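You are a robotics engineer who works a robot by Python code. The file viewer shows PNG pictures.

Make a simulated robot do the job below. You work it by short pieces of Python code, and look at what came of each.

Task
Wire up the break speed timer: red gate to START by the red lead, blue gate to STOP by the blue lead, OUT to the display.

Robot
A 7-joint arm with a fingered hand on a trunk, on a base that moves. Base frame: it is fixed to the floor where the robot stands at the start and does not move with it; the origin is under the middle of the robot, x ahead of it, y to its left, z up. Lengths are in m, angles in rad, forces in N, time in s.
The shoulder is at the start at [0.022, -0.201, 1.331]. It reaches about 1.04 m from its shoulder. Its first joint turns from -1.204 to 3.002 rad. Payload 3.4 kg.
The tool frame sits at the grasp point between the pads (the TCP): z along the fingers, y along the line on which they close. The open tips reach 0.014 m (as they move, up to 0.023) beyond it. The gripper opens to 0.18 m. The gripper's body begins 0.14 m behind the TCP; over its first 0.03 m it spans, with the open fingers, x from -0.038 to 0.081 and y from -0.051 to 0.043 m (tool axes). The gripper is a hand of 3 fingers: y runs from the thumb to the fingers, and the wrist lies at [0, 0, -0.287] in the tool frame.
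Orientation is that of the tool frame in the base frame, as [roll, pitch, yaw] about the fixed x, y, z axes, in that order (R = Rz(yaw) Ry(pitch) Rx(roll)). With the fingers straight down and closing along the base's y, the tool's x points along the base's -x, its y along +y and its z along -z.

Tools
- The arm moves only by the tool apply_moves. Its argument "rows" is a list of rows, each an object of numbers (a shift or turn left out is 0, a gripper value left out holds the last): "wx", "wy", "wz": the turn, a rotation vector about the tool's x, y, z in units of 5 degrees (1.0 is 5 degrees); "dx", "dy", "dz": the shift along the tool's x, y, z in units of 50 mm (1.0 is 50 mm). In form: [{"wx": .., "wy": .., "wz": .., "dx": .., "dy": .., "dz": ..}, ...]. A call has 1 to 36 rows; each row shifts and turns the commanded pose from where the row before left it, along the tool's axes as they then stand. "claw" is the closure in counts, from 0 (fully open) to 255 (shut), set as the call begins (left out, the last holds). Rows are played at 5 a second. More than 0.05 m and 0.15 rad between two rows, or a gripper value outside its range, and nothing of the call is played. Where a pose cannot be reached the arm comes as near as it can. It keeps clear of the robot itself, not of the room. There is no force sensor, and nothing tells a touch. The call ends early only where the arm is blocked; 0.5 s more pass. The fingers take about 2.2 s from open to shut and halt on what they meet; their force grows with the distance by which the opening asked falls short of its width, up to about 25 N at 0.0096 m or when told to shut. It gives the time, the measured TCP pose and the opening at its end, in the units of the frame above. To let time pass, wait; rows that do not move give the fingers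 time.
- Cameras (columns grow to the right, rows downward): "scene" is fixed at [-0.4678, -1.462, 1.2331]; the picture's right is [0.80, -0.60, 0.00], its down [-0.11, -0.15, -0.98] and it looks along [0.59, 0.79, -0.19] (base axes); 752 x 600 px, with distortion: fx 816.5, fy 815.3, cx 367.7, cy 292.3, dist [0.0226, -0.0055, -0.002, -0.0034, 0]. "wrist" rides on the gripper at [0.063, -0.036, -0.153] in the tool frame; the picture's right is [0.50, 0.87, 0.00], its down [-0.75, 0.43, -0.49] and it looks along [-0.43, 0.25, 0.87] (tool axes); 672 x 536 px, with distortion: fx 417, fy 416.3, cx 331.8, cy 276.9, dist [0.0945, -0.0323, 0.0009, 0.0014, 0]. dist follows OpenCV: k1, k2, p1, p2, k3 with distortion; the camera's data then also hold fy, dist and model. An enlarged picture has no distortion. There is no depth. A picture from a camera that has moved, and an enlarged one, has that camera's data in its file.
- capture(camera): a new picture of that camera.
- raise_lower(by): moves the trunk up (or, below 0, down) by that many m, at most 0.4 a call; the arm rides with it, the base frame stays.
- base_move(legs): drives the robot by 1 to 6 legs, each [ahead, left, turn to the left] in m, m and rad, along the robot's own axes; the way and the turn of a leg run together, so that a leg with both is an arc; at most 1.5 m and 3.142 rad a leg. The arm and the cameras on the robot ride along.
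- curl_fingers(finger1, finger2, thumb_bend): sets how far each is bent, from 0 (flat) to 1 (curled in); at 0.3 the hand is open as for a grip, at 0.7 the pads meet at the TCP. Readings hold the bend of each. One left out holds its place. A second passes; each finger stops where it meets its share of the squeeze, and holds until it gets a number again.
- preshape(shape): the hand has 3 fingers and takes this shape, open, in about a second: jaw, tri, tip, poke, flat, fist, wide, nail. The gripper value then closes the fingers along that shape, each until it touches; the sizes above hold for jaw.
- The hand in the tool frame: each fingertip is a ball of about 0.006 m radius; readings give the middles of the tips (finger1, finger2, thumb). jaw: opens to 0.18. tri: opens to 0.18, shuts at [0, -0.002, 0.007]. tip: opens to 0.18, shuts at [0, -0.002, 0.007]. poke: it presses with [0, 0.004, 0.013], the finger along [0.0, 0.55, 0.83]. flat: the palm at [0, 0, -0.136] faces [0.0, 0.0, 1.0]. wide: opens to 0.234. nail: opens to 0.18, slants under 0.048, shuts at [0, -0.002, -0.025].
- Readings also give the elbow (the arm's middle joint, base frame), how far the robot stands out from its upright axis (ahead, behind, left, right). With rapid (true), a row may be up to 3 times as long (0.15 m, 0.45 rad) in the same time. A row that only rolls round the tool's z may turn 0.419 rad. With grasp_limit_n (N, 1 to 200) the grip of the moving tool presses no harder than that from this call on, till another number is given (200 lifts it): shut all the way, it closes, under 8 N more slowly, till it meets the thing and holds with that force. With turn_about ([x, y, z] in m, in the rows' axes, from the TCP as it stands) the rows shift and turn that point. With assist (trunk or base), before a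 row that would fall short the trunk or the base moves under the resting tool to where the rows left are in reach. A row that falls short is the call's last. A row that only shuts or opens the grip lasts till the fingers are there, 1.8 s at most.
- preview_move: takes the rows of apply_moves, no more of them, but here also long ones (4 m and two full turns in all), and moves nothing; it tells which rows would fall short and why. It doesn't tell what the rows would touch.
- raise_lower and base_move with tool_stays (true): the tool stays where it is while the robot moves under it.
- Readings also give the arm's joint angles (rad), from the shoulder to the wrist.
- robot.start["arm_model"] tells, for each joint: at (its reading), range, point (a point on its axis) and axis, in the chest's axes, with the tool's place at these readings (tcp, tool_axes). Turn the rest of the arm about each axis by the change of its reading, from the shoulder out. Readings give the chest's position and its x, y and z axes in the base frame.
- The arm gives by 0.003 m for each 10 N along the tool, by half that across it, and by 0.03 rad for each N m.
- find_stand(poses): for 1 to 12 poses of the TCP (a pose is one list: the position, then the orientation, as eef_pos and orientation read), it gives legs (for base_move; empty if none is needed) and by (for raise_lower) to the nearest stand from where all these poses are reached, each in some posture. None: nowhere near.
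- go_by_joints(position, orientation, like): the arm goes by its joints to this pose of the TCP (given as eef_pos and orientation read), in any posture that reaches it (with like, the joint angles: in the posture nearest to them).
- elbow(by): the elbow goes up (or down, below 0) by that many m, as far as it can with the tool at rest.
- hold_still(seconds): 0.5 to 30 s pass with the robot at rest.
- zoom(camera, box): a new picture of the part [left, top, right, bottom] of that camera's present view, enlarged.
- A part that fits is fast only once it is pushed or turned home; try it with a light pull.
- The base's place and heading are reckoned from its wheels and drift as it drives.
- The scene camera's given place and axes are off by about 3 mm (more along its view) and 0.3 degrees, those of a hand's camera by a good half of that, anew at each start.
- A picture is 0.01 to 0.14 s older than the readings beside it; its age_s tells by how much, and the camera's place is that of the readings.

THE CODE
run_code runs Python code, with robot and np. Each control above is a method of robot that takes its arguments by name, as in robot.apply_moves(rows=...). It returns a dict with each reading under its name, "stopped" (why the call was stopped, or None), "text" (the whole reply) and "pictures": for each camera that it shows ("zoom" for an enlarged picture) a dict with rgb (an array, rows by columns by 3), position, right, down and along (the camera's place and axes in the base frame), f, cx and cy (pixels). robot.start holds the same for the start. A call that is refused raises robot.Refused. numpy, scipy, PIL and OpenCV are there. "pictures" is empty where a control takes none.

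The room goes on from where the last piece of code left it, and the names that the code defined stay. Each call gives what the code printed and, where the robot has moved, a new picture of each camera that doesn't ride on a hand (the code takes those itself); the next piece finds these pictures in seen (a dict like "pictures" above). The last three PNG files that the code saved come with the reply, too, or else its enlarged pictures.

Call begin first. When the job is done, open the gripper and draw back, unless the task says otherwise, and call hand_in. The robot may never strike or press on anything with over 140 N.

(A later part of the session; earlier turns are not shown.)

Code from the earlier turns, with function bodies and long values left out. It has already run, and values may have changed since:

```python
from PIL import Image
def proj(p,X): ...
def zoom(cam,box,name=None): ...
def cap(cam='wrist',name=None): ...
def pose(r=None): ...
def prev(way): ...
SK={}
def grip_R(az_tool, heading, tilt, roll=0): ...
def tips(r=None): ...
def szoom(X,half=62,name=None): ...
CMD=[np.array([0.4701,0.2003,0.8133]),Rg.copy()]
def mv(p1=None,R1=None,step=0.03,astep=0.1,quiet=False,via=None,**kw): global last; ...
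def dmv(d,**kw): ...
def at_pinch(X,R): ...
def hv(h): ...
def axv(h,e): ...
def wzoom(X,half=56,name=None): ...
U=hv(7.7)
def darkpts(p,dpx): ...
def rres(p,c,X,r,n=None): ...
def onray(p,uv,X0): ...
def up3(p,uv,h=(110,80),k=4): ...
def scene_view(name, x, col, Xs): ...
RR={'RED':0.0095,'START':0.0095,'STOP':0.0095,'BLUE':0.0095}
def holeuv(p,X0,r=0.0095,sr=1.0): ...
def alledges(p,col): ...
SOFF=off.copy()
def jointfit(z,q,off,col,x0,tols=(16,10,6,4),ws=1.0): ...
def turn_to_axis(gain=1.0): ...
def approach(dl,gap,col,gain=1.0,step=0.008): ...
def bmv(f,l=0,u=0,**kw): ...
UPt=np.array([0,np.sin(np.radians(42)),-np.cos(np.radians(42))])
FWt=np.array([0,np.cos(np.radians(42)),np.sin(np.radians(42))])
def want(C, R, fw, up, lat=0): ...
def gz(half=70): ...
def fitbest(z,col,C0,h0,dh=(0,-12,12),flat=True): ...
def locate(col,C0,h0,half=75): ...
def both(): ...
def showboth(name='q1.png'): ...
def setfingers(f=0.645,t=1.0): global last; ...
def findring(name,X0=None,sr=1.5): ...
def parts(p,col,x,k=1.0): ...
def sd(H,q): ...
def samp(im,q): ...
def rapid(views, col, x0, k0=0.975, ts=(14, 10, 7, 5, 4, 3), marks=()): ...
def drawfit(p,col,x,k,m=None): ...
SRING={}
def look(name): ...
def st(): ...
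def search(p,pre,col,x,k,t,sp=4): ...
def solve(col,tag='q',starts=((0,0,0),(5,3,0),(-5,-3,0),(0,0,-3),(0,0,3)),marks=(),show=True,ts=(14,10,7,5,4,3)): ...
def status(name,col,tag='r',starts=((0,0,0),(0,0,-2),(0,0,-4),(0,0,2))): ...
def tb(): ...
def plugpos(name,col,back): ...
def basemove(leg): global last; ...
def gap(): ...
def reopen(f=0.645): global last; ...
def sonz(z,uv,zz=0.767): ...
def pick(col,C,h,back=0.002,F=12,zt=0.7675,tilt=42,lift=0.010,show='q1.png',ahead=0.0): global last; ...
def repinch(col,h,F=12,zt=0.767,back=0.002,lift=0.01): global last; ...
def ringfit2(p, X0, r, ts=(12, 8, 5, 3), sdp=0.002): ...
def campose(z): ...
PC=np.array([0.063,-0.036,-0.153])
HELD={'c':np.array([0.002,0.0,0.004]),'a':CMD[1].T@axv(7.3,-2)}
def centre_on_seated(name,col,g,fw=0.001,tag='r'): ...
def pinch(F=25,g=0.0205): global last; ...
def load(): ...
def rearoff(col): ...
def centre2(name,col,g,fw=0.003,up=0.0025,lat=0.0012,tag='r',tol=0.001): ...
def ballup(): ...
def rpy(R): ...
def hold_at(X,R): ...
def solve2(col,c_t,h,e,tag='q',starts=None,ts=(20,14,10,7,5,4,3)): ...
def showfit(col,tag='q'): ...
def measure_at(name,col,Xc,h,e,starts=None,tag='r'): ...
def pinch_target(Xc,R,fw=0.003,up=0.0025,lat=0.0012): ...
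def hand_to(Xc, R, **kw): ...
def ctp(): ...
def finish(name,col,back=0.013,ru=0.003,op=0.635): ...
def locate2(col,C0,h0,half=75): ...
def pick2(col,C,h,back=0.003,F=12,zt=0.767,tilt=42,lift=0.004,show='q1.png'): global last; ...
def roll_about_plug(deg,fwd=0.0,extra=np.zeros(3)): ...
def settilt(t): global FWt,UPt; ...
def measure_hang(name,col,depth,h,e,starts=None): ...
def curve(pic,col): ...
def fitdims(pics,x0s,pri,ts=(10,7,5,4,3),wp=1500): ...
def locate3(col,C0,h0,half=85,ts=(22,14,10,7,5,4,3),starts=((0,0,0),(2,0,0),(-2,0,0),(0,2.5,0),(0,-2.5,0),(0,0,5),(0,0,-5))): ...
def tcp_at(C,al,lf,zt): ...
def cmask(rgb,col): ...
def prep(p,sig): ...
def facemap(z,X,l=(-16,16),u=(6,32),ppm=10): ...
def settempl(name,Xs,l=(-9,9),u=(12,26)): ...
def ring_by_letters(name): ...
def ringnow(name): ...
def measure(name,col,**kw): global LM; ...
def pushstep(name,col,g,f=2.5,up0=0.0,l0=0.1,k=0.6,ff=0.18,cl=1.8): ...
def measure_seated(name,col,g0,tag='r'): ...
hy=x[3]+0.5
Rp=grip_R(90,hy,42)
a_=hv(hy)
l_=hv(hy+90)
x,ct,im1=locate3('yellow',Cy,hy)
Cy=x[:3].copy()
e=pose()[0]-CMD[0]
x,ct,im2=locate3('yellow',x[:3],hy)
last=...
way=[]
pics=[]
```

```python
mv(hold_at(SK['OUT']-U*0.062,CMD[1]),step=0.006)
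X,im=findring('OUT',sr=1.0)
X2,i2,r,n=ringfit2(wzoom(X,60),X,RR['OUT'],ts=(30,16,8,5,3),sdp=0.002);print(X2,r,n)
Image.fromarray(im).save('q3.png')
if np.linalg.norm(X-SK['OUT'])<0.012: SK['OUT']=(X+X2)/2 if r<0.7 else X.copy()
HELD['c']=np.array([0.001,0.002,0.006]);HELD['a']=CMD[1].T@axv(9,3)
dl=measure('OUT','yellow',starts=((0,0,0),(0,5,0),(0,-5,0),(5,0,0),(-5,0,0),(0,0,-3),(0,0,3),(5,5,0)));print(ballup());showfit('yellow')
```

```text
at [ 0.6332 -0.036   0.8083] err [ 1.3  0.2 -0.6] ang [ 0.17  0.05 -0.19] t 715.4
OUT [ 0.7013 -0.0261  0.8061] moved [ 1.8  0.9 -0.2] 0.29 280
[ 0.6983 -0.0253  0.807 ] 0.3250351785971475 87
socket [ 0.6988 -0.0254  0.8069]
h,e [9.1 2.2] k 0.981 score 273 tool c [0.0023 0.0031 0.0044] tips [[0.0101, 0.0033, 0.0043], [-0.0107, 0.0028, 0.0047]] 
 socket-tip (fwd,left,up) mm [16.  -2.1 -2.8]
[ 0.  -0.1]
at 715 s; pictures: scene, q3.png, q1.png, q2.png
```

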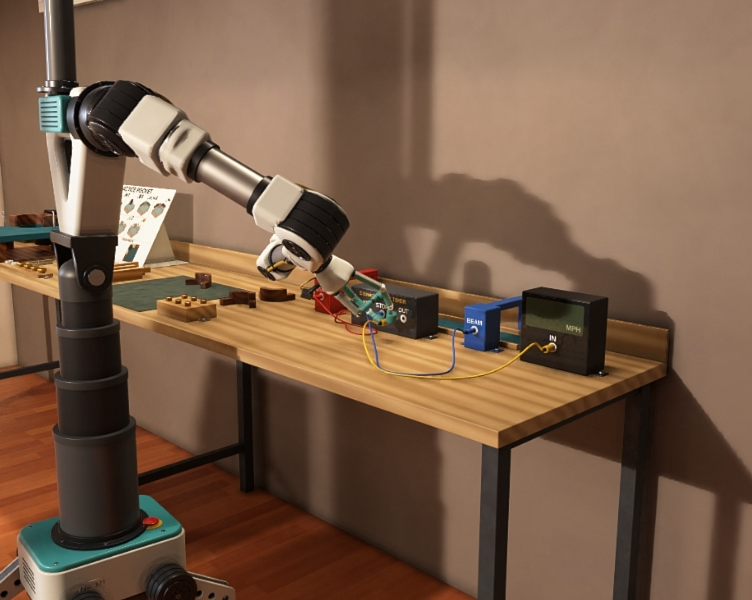

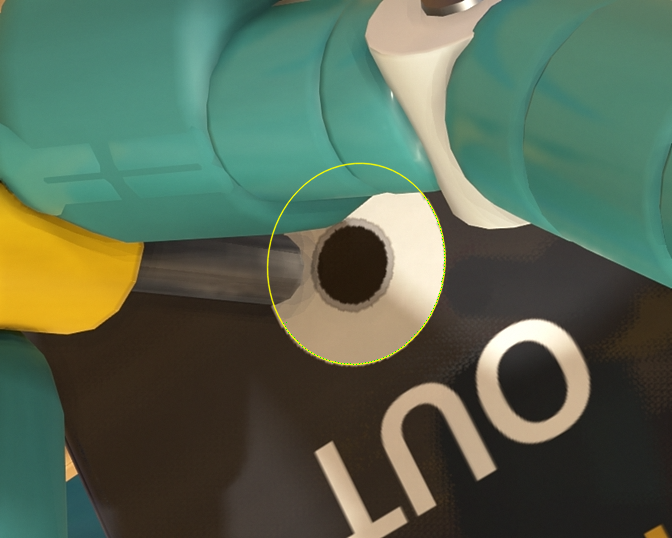

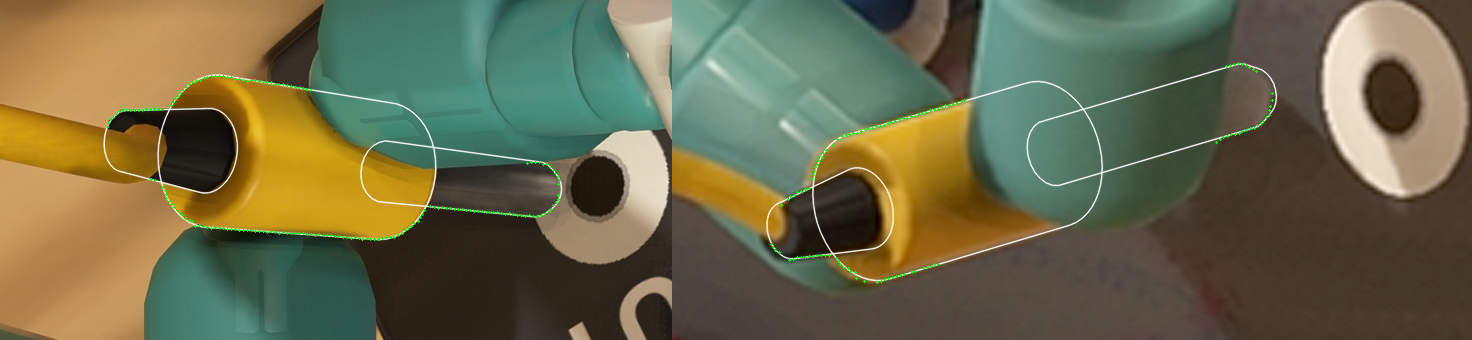

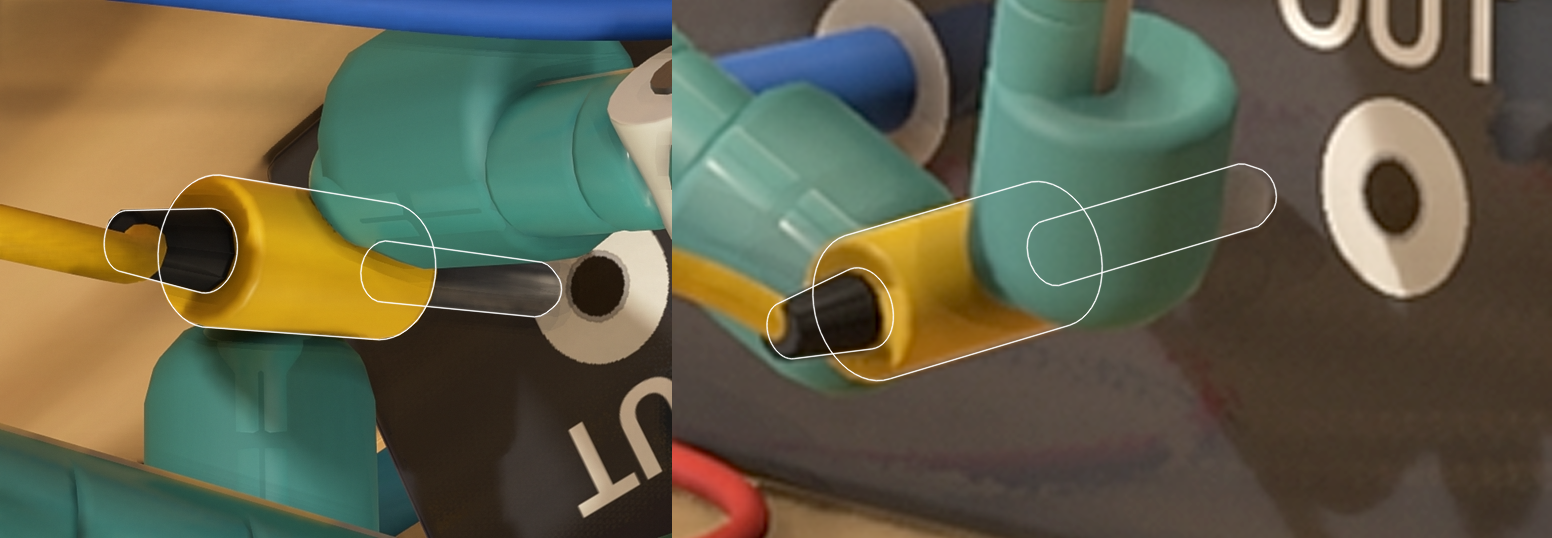

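```python
approach(dl,0.007,'yellow')
dl=measure('OUT','yellow')
T=settempl('OUT',LM['Xs'],l=(-14,14),u=(12,26));print(ring_by_letters('OUT'),LM['Xs']);Image.fromarray(T.astype(np.uint8)).save('q3.png')
approach(dl*np.array([1,0.9,0.9]),0.002,'yellow',gain=0.5)
dl=measure('OUT','yellow');print(ballup())
```

```text
at [ 0.6441 -0.0359  0.8082] err [ 3.2 -0.   0.3] ang [ 0.19 -0.02 -0.15] t 716.4
socket [ 0.6987 -0.0253  0.8063]
h,e [8.  0.4] k 0.984 score 256 tool c [0.0021 0.0033 0.0052] tips [[0.0101, 0.0033, 0.0043], [-0.0107, 0.0028, 0.0047]] 
 socket-tip (fwd,left,up) mm [ 5.9 -0.4 -0.4]
(array([ 0.6998, -0.0257,  0.806 ]), np.float32(0.99421936)) [ 0.6987 -0.0253  0.8063]
at [ 0.6476 -0.0359  0.8065] err [ 2.8 -0.4 -1.3] ang [ 0.11 -0.29  0.02] t 717.1
socket [ 0.6998 -0.0256  0.8067]
h,e [7.9 0.3] k 0.984 score 252 tool c [0.0021 0.0033 0.0052] tips [[0.0101, 0.0033, 0.0043], [-0.0107, 0.0028, 0.0047]] 
 socket-tip (fwd,left,up) mm [2.1 0.4 0.4]
[-0.6  0.4]
at 717 s; pictures: scene, q3.png, q1.png
```

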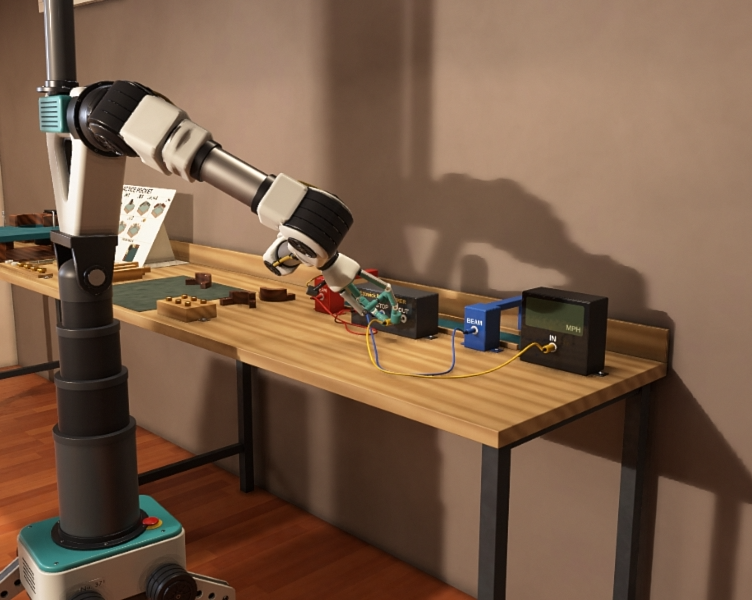

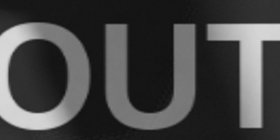

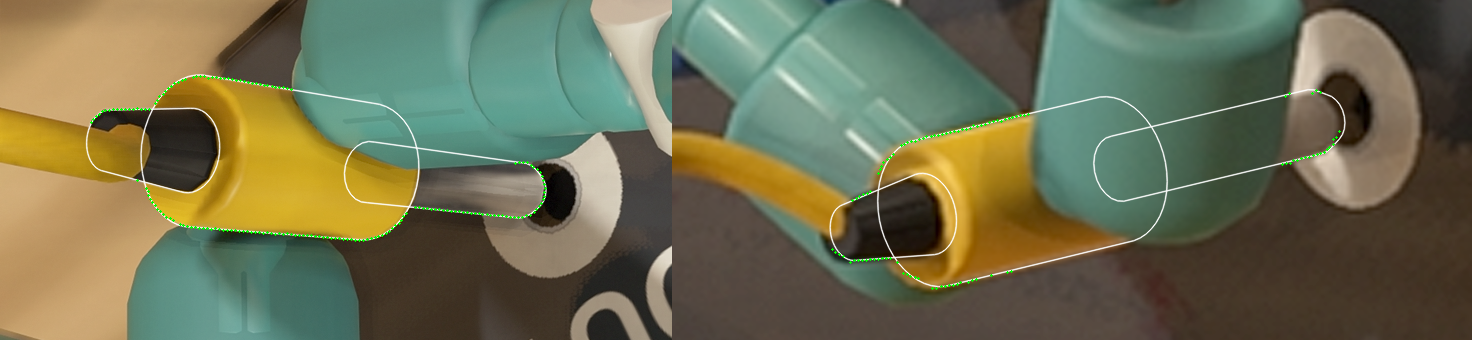

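```python
RU=CMD[1]@UPt;RU=RU-(RU@U)*U
bmv(6.0,0.3,0.4,step=0.002)
g=status('OUT','yellow');st();print(rearoff('yellow'),load(),ballup(),gap())
if g[0]<28.5:
  for i in range(4):
    bmv(3.5,np.clip(g[1]-0.1,-1,1)*0.8,np.clip(g[2]-0.0,-1,0.8)*0.8,step=0.002)
    b0=ballup()
    g=status('OUT','yellow');st();print(rearoff('yellow'),load(),ballup(),gap(),'thumb',round((tips()[2]-SK['OUT'])@U*1000,1))
    if gap()<0.0195 or ballup()[1]>2.5 or abs(ballup()[0]-b0[0])>2 or g[0]<17.5: break
```

```text
at [ 0.6525 -0.0326  0.8089] err [1.8 1.8 0.7] ang [ 0.11 -0.29  0.02] t 718.4
socket [ 0.6999 -0.0265  0.8073]
h,e [7.7 0.1] k 0.99 score 207 tool c [0.0019 0.0034 0.0057] tips [[0.0101, 0.0033, 0.0043], [-0.0107, 0.0028, 0.0047]] 
 socket-tip (fwd,left,up) mm [-3.3 -0.5 -0.4]
   gap to face 26.7 mm; centre offset left -0.5 up -0.3
   tips [[0.0101, 0.0033, 0.0043], [-0.0107, 0.0028, 0.0047]] [0.68, 0.68, 1.0]
[26.6893 -0.4794 -0.2884] (np.float64(-2.0), np.float64(-3.7)) [-1.1  0.7] 0.020809853435332024
at [ 0.6561 -0.0345  0.8073] err [ 1.9 -0.1 -0.7] ang [ 0.12 -0.39  0.06] t 719.6
socket [ 0.6999 -0.0263  0.8064]
h,e [8.8 1. ] k 0.991 score 209 tool c [0.0018 0.0035 0.0061] tips [[0.0101, 0.0033, 0.0043], [-0.0107, 0.0028, 0.0047]] 
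 socket-tip (fwd,left,up) mm [-6.2 -0.1 -0.2]
   gap to face 23.8 mm; centre offset left 0.7 up 0.6
   tips [[0.0101, 0.0033, 0.0043], [-0.0107, 0.0028, 0.0047]] [0.68, 0.68, 1.0]
[23.8218  1.1691  0.9447] (np.float64(-1.9), np.float64(-2.8)) [-1.4  0.9] 0.020809853435332024 thumb -26.8
at [ 0.6593 -0.0329  0.8084] err [1.7 0.6 0. ] ang [ 0.12 -0.39  0.06] t 720.4
socket [ 0.6998 -0.026   0.8063]
h,e [8.6 0.4] k 0.991 score 205 tool c [0.0018 0.0032 0.0059] tips [[0.0101, 0.0033, 0.0043], [-0.0107, 0.0028, 0.0047]] 
 socket-tip (fwd,left,up) mm [-9.7 -0.2 -0. ]
   gap to face 20.3 mm; centre offset left 0.5 up 0.3
   tips [[0.0101, 0.0033, 0.0043], [-0.0107, 0.0028, 0.0047]] [0.68, 0.68, 1.0]
[20.264   0.8305  0.4208] (np.float64(-1.7), np.float64(-3.2)) [-1.1  0.9] 0.020809853435332024 thumb -23.4
at [ 0.6629 -0.0327  0.8077] err [ 1.9  0.  -0.9] ang [ 0.11 -0.29  0.02] t 721.1
socket [ 0.6998 -0.0259  0.8064]
h,e [8.  0.5] k 0.986 score 216 tool c [0.0021 0.0019 0.0047] tips [[0.0107, 0.0026, 0.0048], [-0.0111, 0.0022, 0.0053]] 
 socket-tip (fwd,left,up) mm [-11.1  -0.1  -0. ]
   gap to face 18.9 mm; centre offset left 0.1 up 0.3
   tips [[0.0107, 0.0026, 0.0048], [-0.0111, 0.0022, 0.0053]] [0.69, 0.69, 1.0]
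[18.9469  0.244   0.5205] (np.float64(-1.8), np.float64(-2.8)) [0.6 0. ] 0.02180940164241101 thumb -19.7
at [ 0.664  -0.0312  0.8087] err [-0.5  1.  -0.2] ang [ 0.23 -0.27  0.02] t 721.9
socket [ 0.6999 -0.0264  0.8057]
h,e [7.2 0.9] k 0.989 score 225 tool c [0.0018 0.0004 0.0048] tips [[0.0107, 0.0006, 0.0038], [-0.0107, 0.0016, 0.0048]] 
 socket-tip (fwd,left,up) mm [-12.2  -0.1  -0. ]
   gap to face 17.8 mm; centre offset left -0.4 up 0.6
   tips [[0.0107, 0.0006, 0.0038], [-0.0107, 0.0016, 0.0048]] [0.69, 0.69, 1.0]
[17.8291 -0.618   0.9943] (np.float64(0.4), np.float64(-1.6)) [0.2 0.9] 0.02144667806444625 thumb -18.4
at 722 s; pictures: scene, r1.png
```

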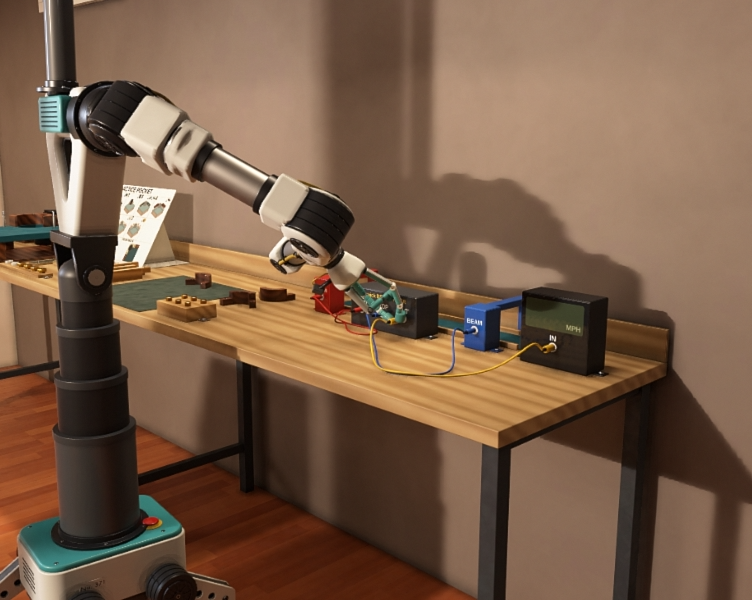

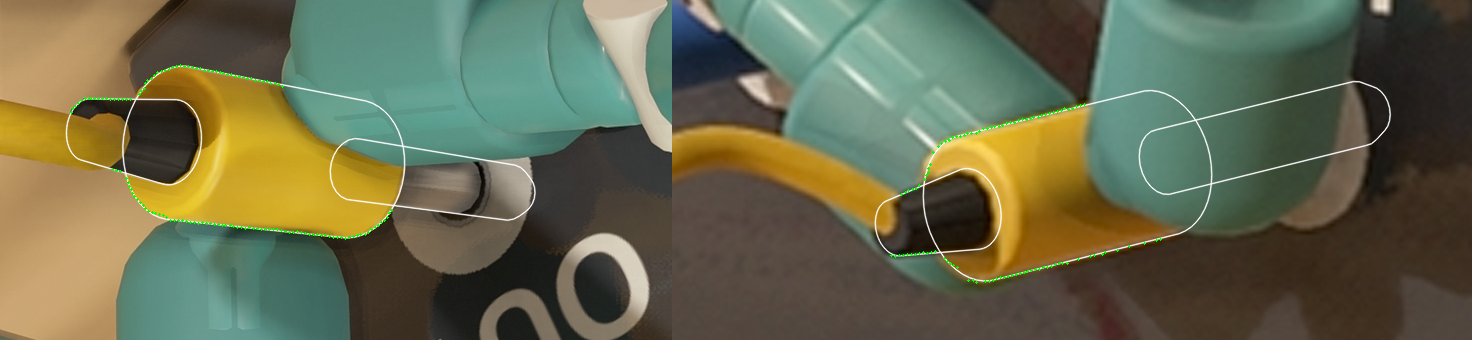

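```python
dmv(-U*0.002,step=0.002)
last=robot.apply_moves(rows=[{}],grasp_limit_n=25)
last=robot.curl_fingers(finger1=0.63,finger2=0.63);st()
print(measure_hang('OUT','yellow',12.0,8,1));ctp()
settilt(52)
Rn=grip_R(90,7.7,52,-20);RU=Rn@UPt
hand_to(LM['x'][:3],Rn,up=-0.001,fw=0.003)
print(measure_hang('OUT','yellow',12.0,8,1));ctp();print('thumb',(tips()[2]-SK['OUT'])@U*1000,last['joint angles'],last['elbow'])
hand_to(LM['x'][:3],Rn,up=0.002,fw=0.003)
print(measure_hang('OUT','yellow',12.0,8,1));ctp()
s=szoom(SK['OUT']-U*0.05,62,'q3.png')
Image.fromarray(cap()['rgb']).save('q2.png')
```

```text
at [ 0.6629 -0.0309  0.8092] err [0.4 1.6 0.3] ang [ 0.24 -0.38  0.06] t 722.6
   tips [[0.0201, 0.0119, 0.0068], [-0.0192, 0.0114, 0.0069]] [0.63, 0.63, 1.0]
socket [ 0.7    -0.0269  0.8065]
h,e [8.4 1.5] k 0.989 score 306 tool c [0.0013 0.001  0.0054] tips [[0.0201, 0.0119, 0.0068], [-0.0192, 0.0114, 0.0069]] 
 socket-tip (fwd,left,up) mm [-12.2  -0.2  -0.2]
   gap to face 17.8 mm; centre offset left 0.4 up 0.9
(np.float64(17.817562747482278), np.float64(0.4072018803276231), np.float64(0.9340432081800243))
lat 1.3 fw -5.2 up -2.5
at [ 0.656  -0.0348  0.8051] err [ 1.6 -0.1 -0.6] ang [-0.13  0.14 -0.13] t 725.5
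socket [ 0.7    -0.0272  0.8077]
h,e [8.3 1.2] k 0.993 score 245 tool c [0.0014 0.0074 0.0096] tips [[0.0201, 0.0119, 0.0068], [-0.0192, 0.0114, 0.0069]] 
 socket-tip (fwd,left,up) mm [-11.7  -0.1   0.1]
   gap to face 18.2 mm; centre offset left 0.3 up 1.0
(np.float64(18.238873016637644), np.float64(0.33680195427314646), np.float64(0.991035766633841))
lat 1.4 fw 2.6 up -0.8
thumb -40.85480308268658 [0.843, 0.911, -1.634, 2.0, -0.195, -1.216, 1.34] [0.2597, -0.311, 1.0682]
at [ 0.6555 -0.0344  0.8023] err [ 1.4  1.1 -0.6] ang [-0.13  0.14 -0.13] t 726.3
socket [ 0.6998 -0.026   0.807 ]
h,e [8.5 1.3] k 0.987 score 254 tool c [0.001  0.0098 0.0071] tips [[0.0201, 0.0119, 0.0068], [-0.0192, 0.0114, 0.0069]] 
 socket-tip (fwd,left,up) mm [-11.8  -0.3   0. ]
   gap to face 18.2 mm; centre offset left 0.3 up 1.0
(np.float64(18.217404455389918), np.float64(0.31910915348299385), np.float64(0.9891256890358635))
lat 1.0 fw 2.2 up 2.6
at 726 s; pictures: scene, r1.png, q3.png, q2.png
```

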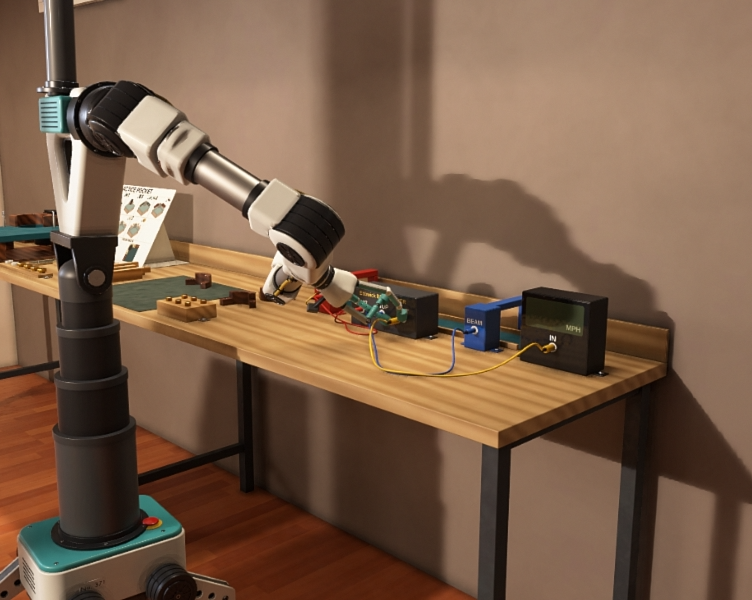

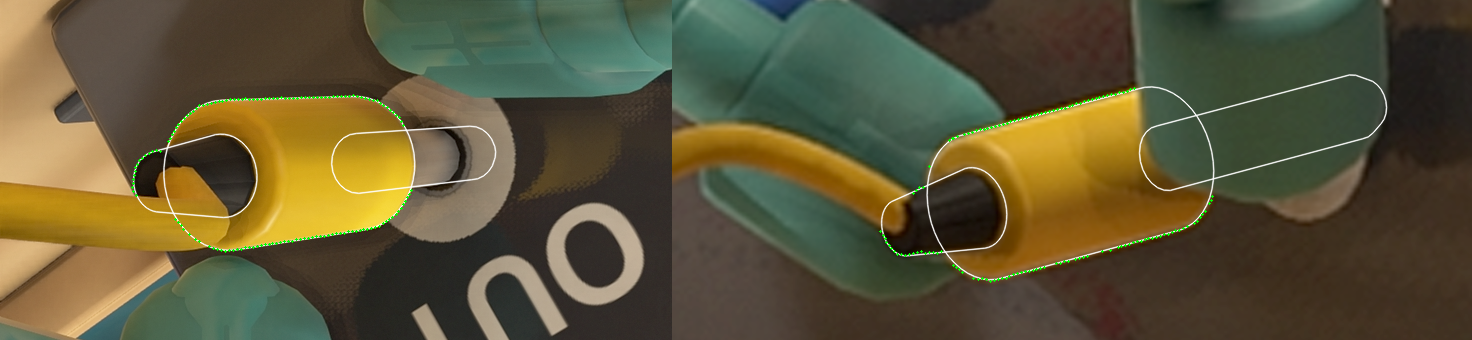

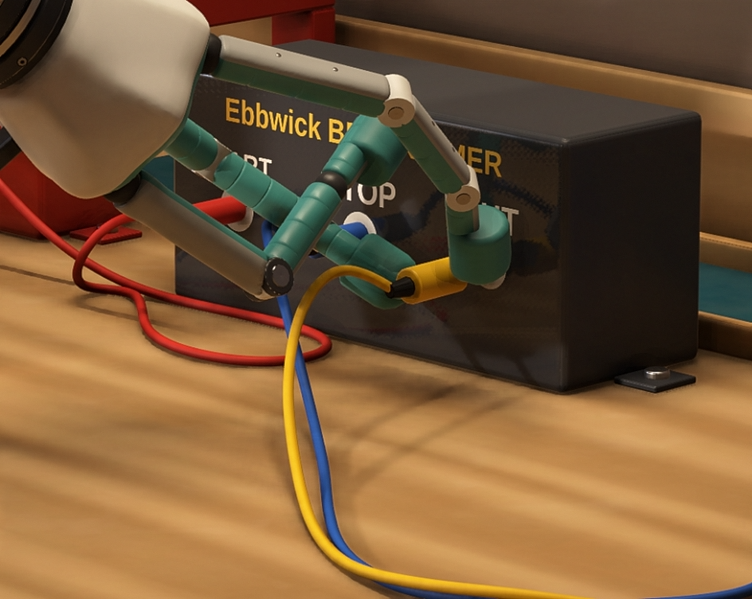

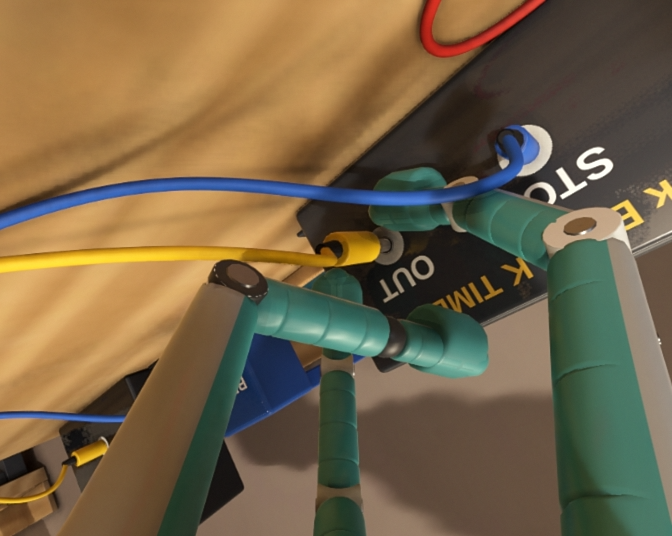

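```python
pinch(25,g=0.0235)
dmv(U*0.005+RU*0.004,step=0.002);st()
print(measure_hang('OUT','yellow',11.5,8,2,starts=[(0,0,0),(0,0,2),(0,0,-2),(0,0,-4),(1.5,1.5,0),(-1.5,-1.5,0)]));g=rearoff('yellow');print(g,load(),ballup(),gap())
if max(abs(g[1]),abs(g[2]))<4.5 and g[0]<26:
    g=pushstep('OUT','yellow',g,f=1.0,k=0.75,cl=3)
    for i in range(4):
        g=pushstep('OUT','yellow',g,f=2.5,k=0.7,ff=0.15)
        if gap()<0.019 or g[0]<0.6 or max(abs(g[1]),abs(g[2]))>3 or load()[0]>8:break
```

```text
tips [[0.0099, 0.0031, 0.0042], [-0.0104, 0.003, 0.0048]] [0.69, 0.68, 1.0]
gap 0.020309111255788617
at [ 0.6613 -0.0338  0.8057] err [ 2.4 -0.3 -1. ] ang [-0.02  0.16 -0.13] t 728.6
   tips [[0.0106, 0.0009, 0.003], [-0.0105, 0.0012, 0.0046]] [0.69, 0.69, 1.0]
socket [ 0.7    -0.0269  0.8067]
h,e [7.9 1.8] k 0.99 score 174 tool c [0.0018 0.0041 0.0068] tips [[0.0106, 0.0009, 0.003], [-0.0105, 0.0012, 0.0046]] 
 socket-tip (fwd,left,up) mm [-11.2  -0.2   0. ]
   gap to face 18.7 mm; centre offset left -0.0 up 1.3
(np.float64(18.73963918432206), np.float64(-0.04750255291411811), np.float64(1.3448345154457586))
[18.7285  0.0402  2.0625] (np.float64(-2.4), np.float64(-1.9)) [-4.2 -0.6] 0.021162703040963363
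socket [ 0.6999 -0.0268  0.8065]
h,e [7.9 0.4] k 0.991 score 168 tool c [0.0019 0.0033 0.0069] tips [[0.0112, 0.0, 0.0037], [-0.0104, 0.0, 0.0035]] 
 socket-tip (fwd,left,up) mm [-11.7  -0.2   0.2]
   gap to face 18.3 mm; centre offset left -0.1 up 0.5
   REAR [18.3 -0.   0.6] LOAD (np.float64(-0.7), np.float64(-1.8)) grip 21.6 balls [-4.6 -0.6] thumb -36.1 j [-0.183, -1.216, 1.332]
socket [ 0.6998 -0.0256  0.8067]
h,e [7.7 0.1] k 0.989 score 187 tool c [0.0021 0.002  0.0058] tips [[0.0108, -0.0007, 0.0026], [-0.0099, -0.0012, 0.0047]] 
 socket-tip (fwd,left,up) mm [-12.2  -0.2   0. ]
   gap to face 17.8 mm; centre offset left -0.2 up 0.1
   REAR [17.8 -0.2  0.2] LOAD (np.float64(-0.9), np.float64(-1.4)) grip 20.8 balls [-3.5 -1. ] thumb -33.5 j [-0.178, -1.215, 1.328]
socket [ 0.7   -0.027  0.807]
h,e [ 7.6 -1. ] k 0.99 score 187 tool c [0.0019 0.002  0.0064] tips [[0.0108, -0.0007, 0.0026], [-0.0105, -0.0012, 0.0042]] 
 socket-tip (fwd,left,up) mm [-15.2  -0.4   0.1]
   gap to face 14.8 mm; centre offset left -0.4 up -0.7
   REAR [14.8 -0.5 -1.1] LOAD (np.float64(-0.6), np.float64(-1.4)) grip 21.4 balls [-4.2 -0.5] thumb -31.3 j [-0.171, -1.213, 1.325]
socket [ 0.6999 -0.0266  0.8068]
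h,e [8.1 0.2] k 0.985 score 188 tool c [0.0022 0.0019 0.0055] tips [[0.0108, -0.0007, 0.0026], [-0.0106, -0.0008, 0.0045]] 
 socket-tip (fwd,left,up) mm [-17.5  -0.3  -0. ]
   gap to face 12.5 mm; centre offset left 0.0 up 0.1
   REAR [12.5  0.2  0.2] LOAD (np.float64(1.1), np.float64(-1.9)) grip 21.5 balls [-3.2 -0.8] thumb -30.5 j [-0.171, -1.21, 1.323]
socket [ 0.6998 -0.0259  0.8072]
h,e [ 7.5 -0.5] k 0.986 score 181 tool c [0.0021 0.0012 0.0054] tips [[0.011, -0.0019, 0.0027], [-0.0104, -0.0022, 0.0035]] 
 socket-tip (fwd,left,up) mm [-18.2  -0.1  -0. ]
   gap to face 11.8 mm; centre offset left -0.2 up -0.4
   REAR [11.8 -0.3 -0.6] LOAD (np.float64(1.5), np.float64(-0.8)) grip 21.4 balls [-3.8 -1.1] thumb -28.4 j [-0.166, -1.21, 1.319]
at 732 s; pictures: scene, r1.png
```

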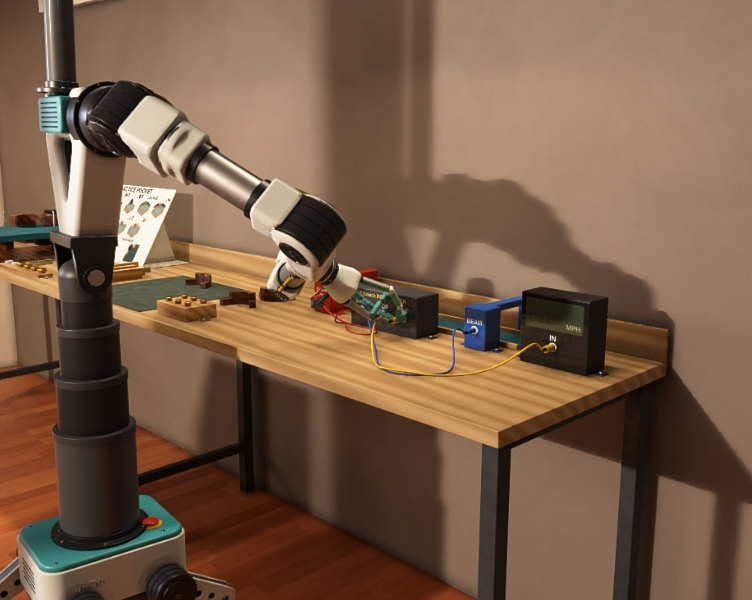

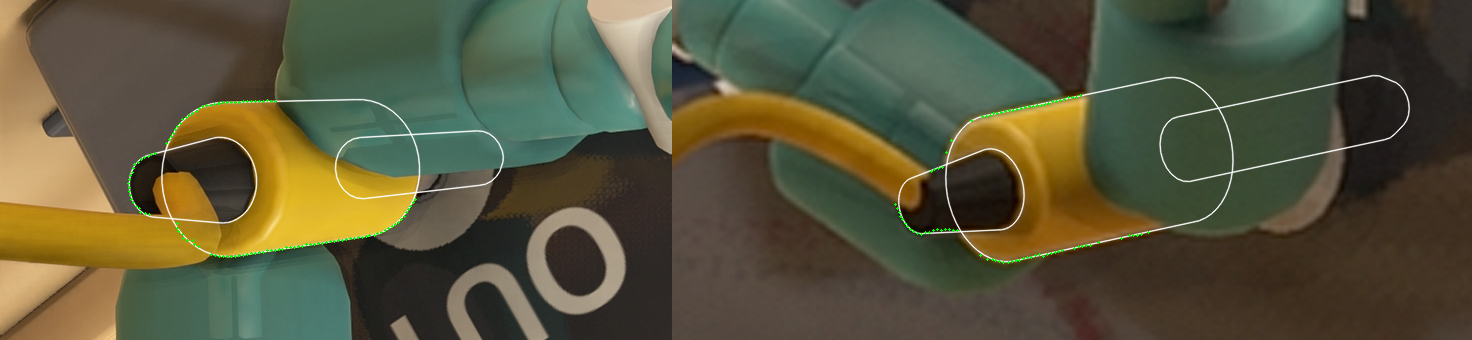

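```python
for i in range(11):
    g0=g.copy();g=pushstep('OUT','yellow',g,f=2.3,k=0.7,ff=0.15 if g[0]>7 else 0.05,l0=0.0)
    if gap()<0.019 or (g[0]<0.8 and g0[0]-g[0]<0.5) or max(abs(g[1]),abs(g[2]))>3 or load()[0]>7 or (tips()[2]-SK['OUT'])@U>-0.009:break
```

```text
socket [ 0.6997 -0.0253  0.8066]
h,e [ 8.3 -0.6] k 0.989 score 191 tool c [0.0022 0.0006 0.0053] tips [[0.0113, -0.0021, 0.002], [-0.0108, -0.0018, 0.003]] 
 socket-tip (fwd,left,up) mm [-18.3  -0.6   0.1]
   gap to face 11.7 mm; centre offset left -0.1 up -0.4
   REAR [11.7  0.2 -0.7] LOAD (np.float64(1.7), np.float64(1.0)) grip 22.1 balls [-3.8 -0.3] thumb -26.1 j [-0.162, -1.208, 1.316]
socket [ 0.6999 -0.0264  0.8069]
h,e [8.1 0.2] k 0.993 score 180 tool c [ 0.0019 -0.0004  0.0052] tips [[0.0106, -0.0031, 0.0019], [-0.0102, -0.0026, 0.0027]] 
 socket-tip (fwd,left,up) mm [-18.7  -0.7   0. ]
   gap to face 11.3 mm; centre offset left -0.4 up 0.2
   REAR [11.3 -0.2  0.2] LOAD (np.float64(2.3), np.float64(2.1)) grip 20.8 balls [-3.7 -0.1] thumb -24.3 j [-0.159, -1.206, 1.314]
socket [ 0.6999 -0.0262  0.807 ]
h,e [8.2 0.3] k 0.987 score 204 tool c [ 0.0022 -0.0015  0.0038] tips [[0.0114, -0.0041, 0.0024], [-0.0099, -0.0039, 0.0029]] 
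 socket-tip (fwd,left,up) mm [-19.6  -0.4   0. ]
   gap to face 10.4 mm; centre offset left -0.0 up 0.3
   REAR [10.4  0.2  0.4] LOAD (np.float64(3.4), np.float64(1.9)) grip 21.3 balls [-2.5 -1.2] thumb -23.1 j [-0.154, -1.204, 1.311]
socket [ 0.7    -0.0271  0.8073]
h,e [8.4 0.2] k 0.989 score 197 tool c [ 0.0022 -0.0027  0.0034] tips [[0.0105, -0.0045, 0.0009], [-0.0097, -0.0047, 0.0026]] 
 socket-tip (fwd,left,up) mm [-20.7  -0.2   0.1]
   gap to face 9.3 mm; centre offset left 0.3 up 0.2
   REAR [9.3 0.6 0.3] LOAD (np.float64(3.7), np.float64(1.9)) grip 20.3 balls [-2.4 -0.5] thumb -21.2 j [-0.147, -1.204, 1.307]
socket [ 0.6999 -0.0267  0.807 ]
h,e [ 7.9 -0.4] k 0.983 score 193 tool c [ 0.0024 -0.0029  0.0031] tips [[0.0105, -0.0045, 0.0009], [-0.0097, -0.0047, 0.0026]] 
 socket-tip (fwd,left,up) mm [-24.7  -0.2   0.1]
   gap to face 5.3 mm; centre offset left -0.0 up -0.3
   REAR [ 5.3  0.1 -0.4] LOAD (np.float64(2.2), np.float64(-0.1)) grip 20.3 balls [-2.1 -0.5] thumb -17.5 j [-0.152, -1.199, 1.309]
socket [ 0.6999 -0.0263  0.8061]
h,e [8.3 0.2] k 0.986 score 188 tool c [ 0.0025 -0.0027  0.0031] tips [[0.0105, -0.0045, 0.0009], [-0.0097, -0.0047, 0.0026]] 
 socket-tip (fwd,left,up) mm [-27.4  -0.2   0. ]
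   gap to face 2.6 mm; centre offset left 0.2 up 0.2
   REAR [2.6 0.5 0.3] LOAD (np.float64(1.8), np.float64(-0.4)) grip 20.3 balls [-2.2 -0.7] thumb -14.8 j [-0.152, -1.196, 1.309]
socket [ 0.7    -0.0271  0.8079]
h,e [ 7.4 -0.1] k 0.993 score 200 tool c [ 0.0019 -0.0026  0.0041] tips [[0.0105, -0.0045, 0.0009], [-0.0097, -0.0047, 0.0026]] 
 socket-tip (fwd,left,up) mm [-28.6  -0.4   0.1]
   gap to face 1.4 mm; centre offset left -0.6 up 0.1
   REAR [ 1.4 -0.8  0.1] LOAD (np.float64(2.1), np.float64(1.6)) grip 20.3 balls [-3.1 -0.1] thumb -12.9 j [-0.147, -1.196, 1.306]
socket [ 0.6998 -0.0259  0.8073]
h,e [ 7.5 -0.2] k 0.99 score 208 tool c [ 0.0021 -0.0029  0.0037] tips [[0.0105, -0.0045, 0.0009], [-0.0097, -0.0047, 0.0026]] 
 socket-tip (fwd,left,up) mm [-30.3  -0.3   0.2]
   gap to face -0.3 mm; centre offset left -0.5 up 0.1
   REAR [-0.3 -0.6 -0. ] LOAD (np.float64(2.8), np.float64(1.7)) grip 20.3 balls [-2.6 -0.2] thumb -11.2 j [-0.143, -1.194, 1.304]
socket [ 0.7    -0.0275  0.8073]
h,e [ 7.6 -0.3] k 0.99 score 211 tool c [ 0.002  -0.0033  0.0032] tips [[0.0114, -0.0062, 0.0014], [-0.0098, -0.0069, 0.0022]] 
 socket-tip (fwd,left,up) mm [-30.3  -0.3   0.2]
   gap to face -0.3 mm; centre offset left -0.3 up -0.0
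   REAR [-0.3 -0.4 -0.2] LOAD (np.float64(5.6), np.float64(3.3)) grip 21.2 balls [-3.1 -1.7] thumb -11.8 j [-0.14, -1.192, 1.302]
at 738 s; pictures: scene, r1.png
```

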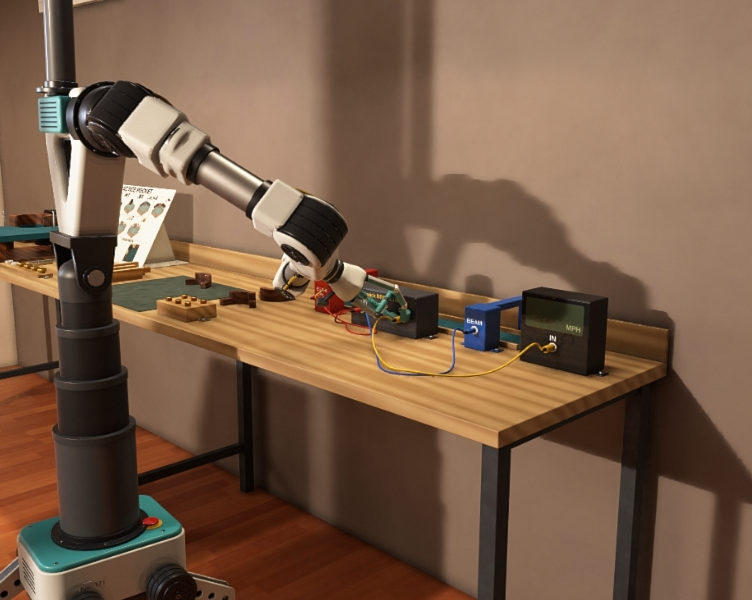

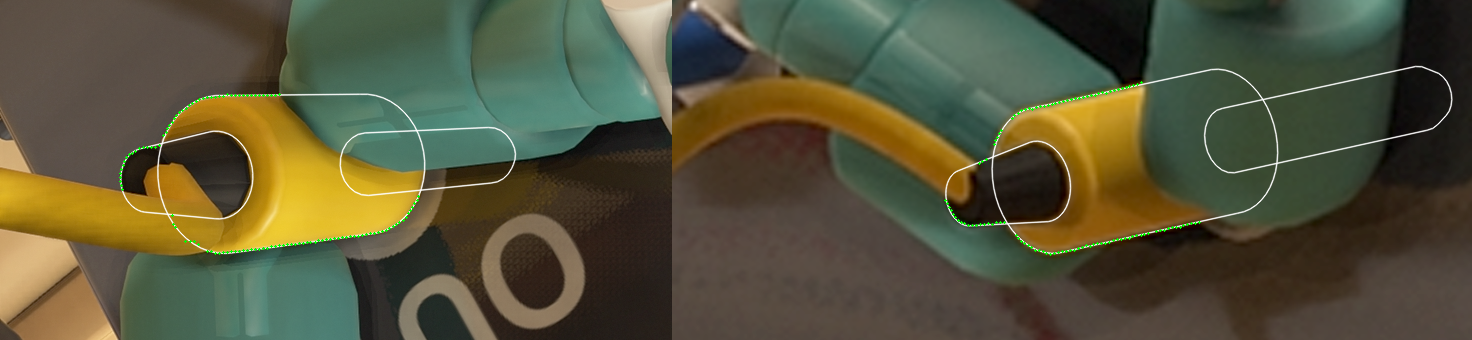

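```python
finish('OUT','yellow',back=0.0145,ru=0.004,op=0.62)
dmv(RU*0.015+np.array([0,0,0.02]),step=0.008)
dmv(-U*0.02+np.array([0,0,0.08]),step=0.015)
dmv(-U*0.06+np.array([0,0,0.05]),step=0.02)
tiles=[]
for n in ['RED','START','STOP','OUT','BLUE','IN']:
    s=szoom(SK[n]-U*0.02+SOFF);q=up3(s,proj(s,SRING[n]-U*0.018),h=(75,55),k=3);tiles.append(q['rgb'])
Image.fromarray(np.vstack([np.hstack(tiles[:3]),np.hstack(tiles[3:])])).save('q1.png')
s=zoom('scene',[290,200,630,472],'q2.png')
```

```text
at [ 0.6796 -0.0301  0.807 ] err [ 3.6  2.1 -0.7] ang [-0.03 -0.17 -0.18] t 739.9
   tips [[0.0109, 0.0006, 0.0034], [-0.0097, -0.0002, 0.0035]] [0.69, 0.7, 1.0]
socket [ 0.6999 -0.0262  0.8057]
h,e [ 8.  -0.1] k 0.993 score 188 tool c [0.0025 0.0032 0.007 ] tips [[0.0109, 0.0006, 0.0034], [-0.0097, -0.0002, 0.0035]] 
 socket-tip (fwd,left,up) mm [-30.3  -0.5   0.2]
   gap to face -0.3 mm; centre offset left -0.3 up 0.1
PULL (np.float64(-3.8), np.float64(-4.1)) [-0.2566 -0.16    0.0271]
[0.61, 0.62, 1.0] [[0.0234, 0.014, 0.0059], [-0.0226, 0.0134, 0.0071], [0.0001, 0.0544, -0.038]]
socket [ 0.7    -0.0275  0.8062]
h,e [ 7.8 -0.1] k 0.994 score 227 tool c [0.0026 0.0061 0.0094] tips [[0.0234, 0.014, 0.0059], [-0.0226, 0.0134, 0.0071]] 
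 socket-tip (fwd,left,up) mm [-29.7  -0.4   0.1]
   gap to face 0.3 mm; centre offset left -0.3 up 0.0
FREE (np.float64(-0.0), np.float64(0.2)) [ 0.3289 -0.2966 -0.024 ]
at [ 0.6757 -0.0263  0.8428] err [0.3 0.8 1. ] ang [-0.06  0.05 -0.03] t 747.1
at [ 0.6577 -0.0287  0.9196] err [ 2.2  1.1 -2.2] ang [ 0.01 -0.05 -0.16] t 748.8
at [ 0.5987 -0.0377  0.9713] err [ 2.6  0.1 -0.5] ang [ 0.01 -0.05 -0.11] t 750.2
at 750 s; pictures: scene, r1.png, q1.png, q2.png
```

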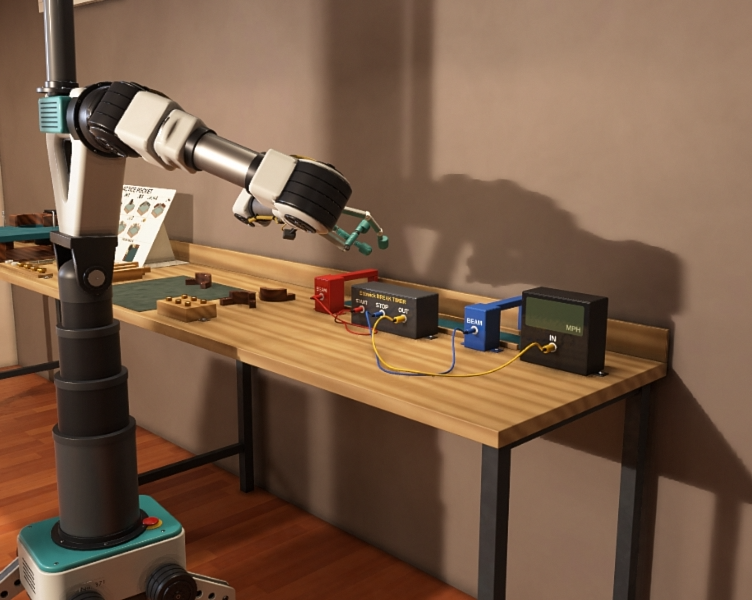

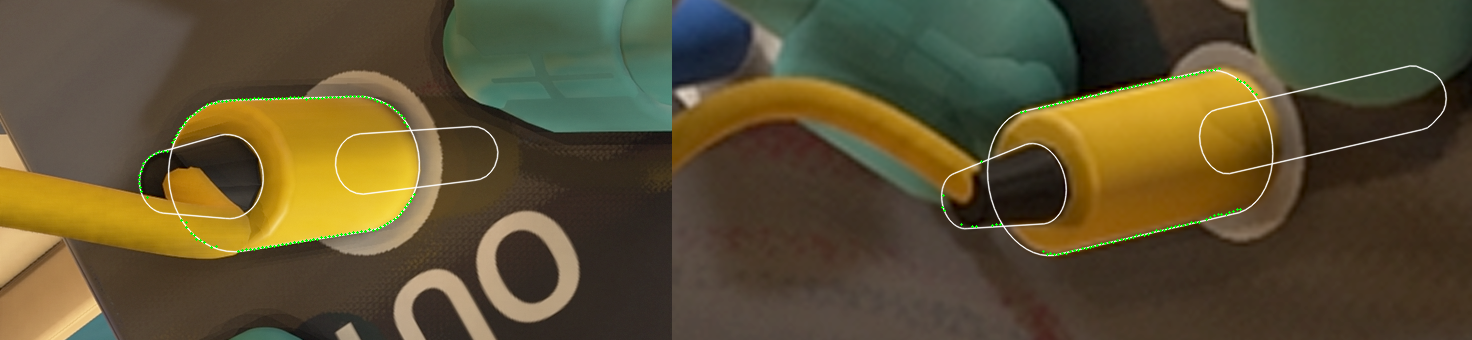

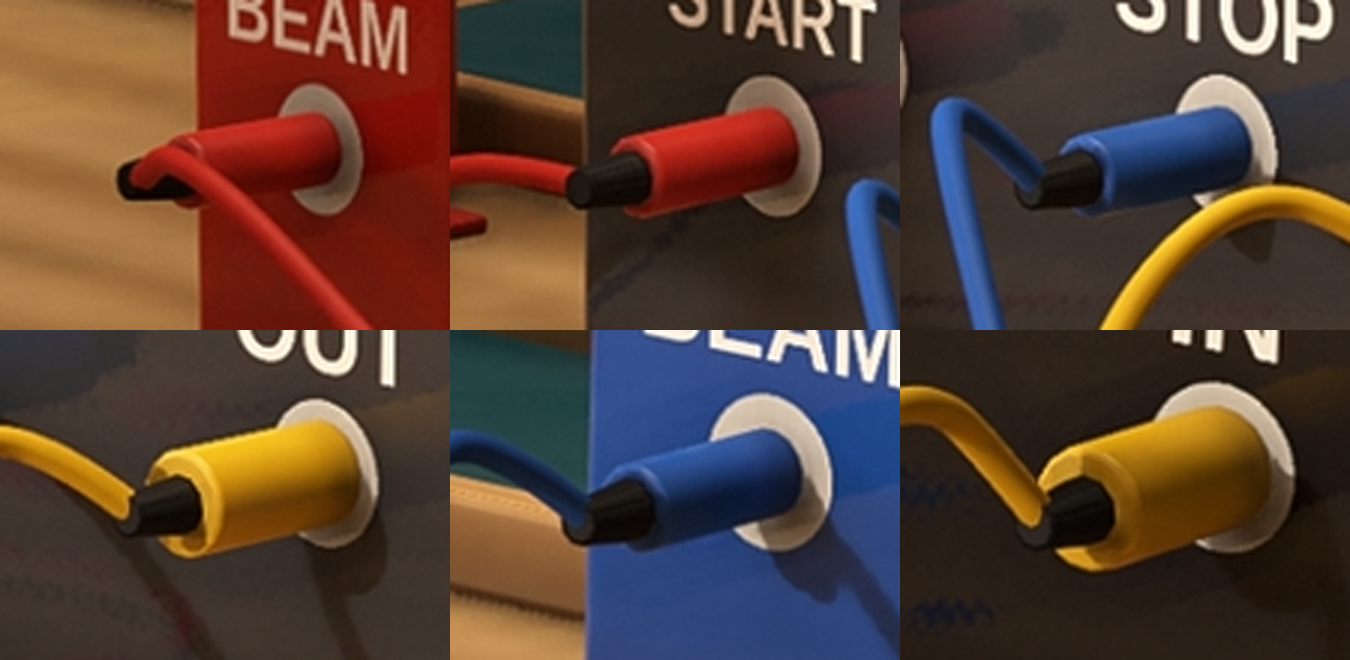

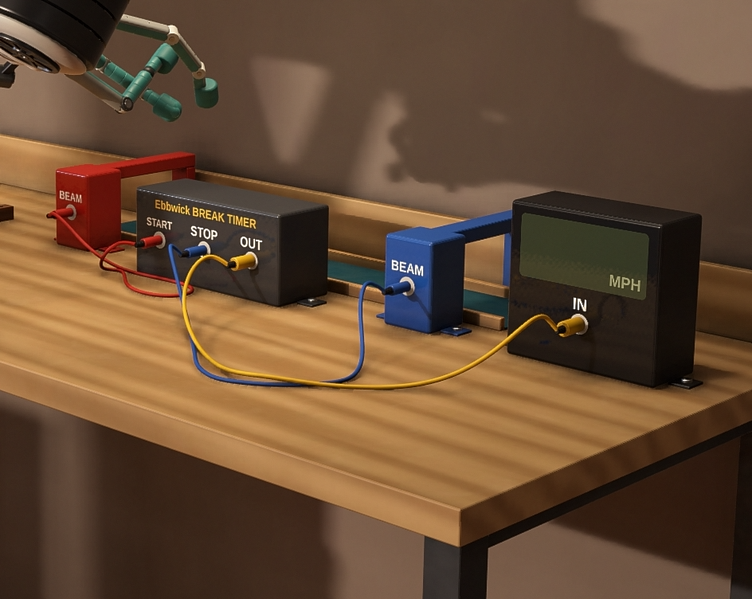

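```python
Rd=grip_R(90,7.7,0)
def over(name,zt=0.96):
    c=SK[name]-U*0.004;T=c-Rd@PC;T[2]=zt;return T
order=['OUT','STOP','START','RED']
prev([(np.r_[CMD[0][:2],0.98],Rd)]+[(over(n),Rd) for n in order]+[(over('BLUE'),Rd),(over('IN'),Rd)])
mv(np.r_[CMD[0][:2],0.98],Rd,step=0.02,astep=0.09)
TV={}
for n in order:
    mv(over(n),Rd,step=0.03);print(last['joint angles'],last['elbow'])
    TV[n]=wzoom(SK[n]-U*0.012,56)['rgb']
Image.fromarray(np.vstack([np.hstack([TV['RED'],TV['START']]),np.hstack([TV['STOP'],TV['OUT']])])).save('q1.png')
```

```text
would fall short: row 9 (row 9: the arm is stretched; short by 0.201 m and 0.0 rad; no clear posture reaches the last pose from here; it does with the base 0.2 m ahead and 0.0 to the left; with assist the robot looks for a place from which the rows are in reach)
fingertips at the last pose, as now bent (base frame): [[0.828, -0.441, 0.953], [0.834, -0.482, 0.952], [0.872, -0.456, 0.998]]
at [ 0.5988 -0.0381  0.9801] err [ 2.7 -0.3  0.1] ang [ 0.28  0.07 -0.3 ] t 753.7
at [ 0.7405 -0.0851  0.9592] err [ 0.5 -1.3 -0.8] ang [ 0.28  0.07 -0.3 ] t 755.6
[1.415, 0.618, -1.25, 1.314, 1.367, -1.73, 0.534] [0.4, -0.2219, 1.1988]
at [ 0.7319 -0.018   0.9598] err [ 1.3 -2.7 -0.2] ang [ 0.18 -0.07 -0.3 ] t 756.7
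[1.414, 0.546, -1.269, 1.381, 1.368, -1.735, 0.67] [0.4089, -0.1937, 1.197]
at [0.7237 0.0559 0.959 ] err [ 1.  -1.3 -1. ] ang [ 0.25 -0.12 -0.41] t 757.8
[1.426, 0.445, -1.292, 1.393, 1.372, -1.737, 0.787] [0.4277, -0.1623, 1.196]
at [0.7301 0.2433 0.9612] err [ 3.  -2.6  1.2] ang [ 0.   -0.03 -0.35] t 759.8
[1.47, 0.021, -1.328, 1.049, 1.33, -1.709, 0.873] [0.4518, -0.0014, 1.2091]
at 760 s; pictures: scene, q1.png
```

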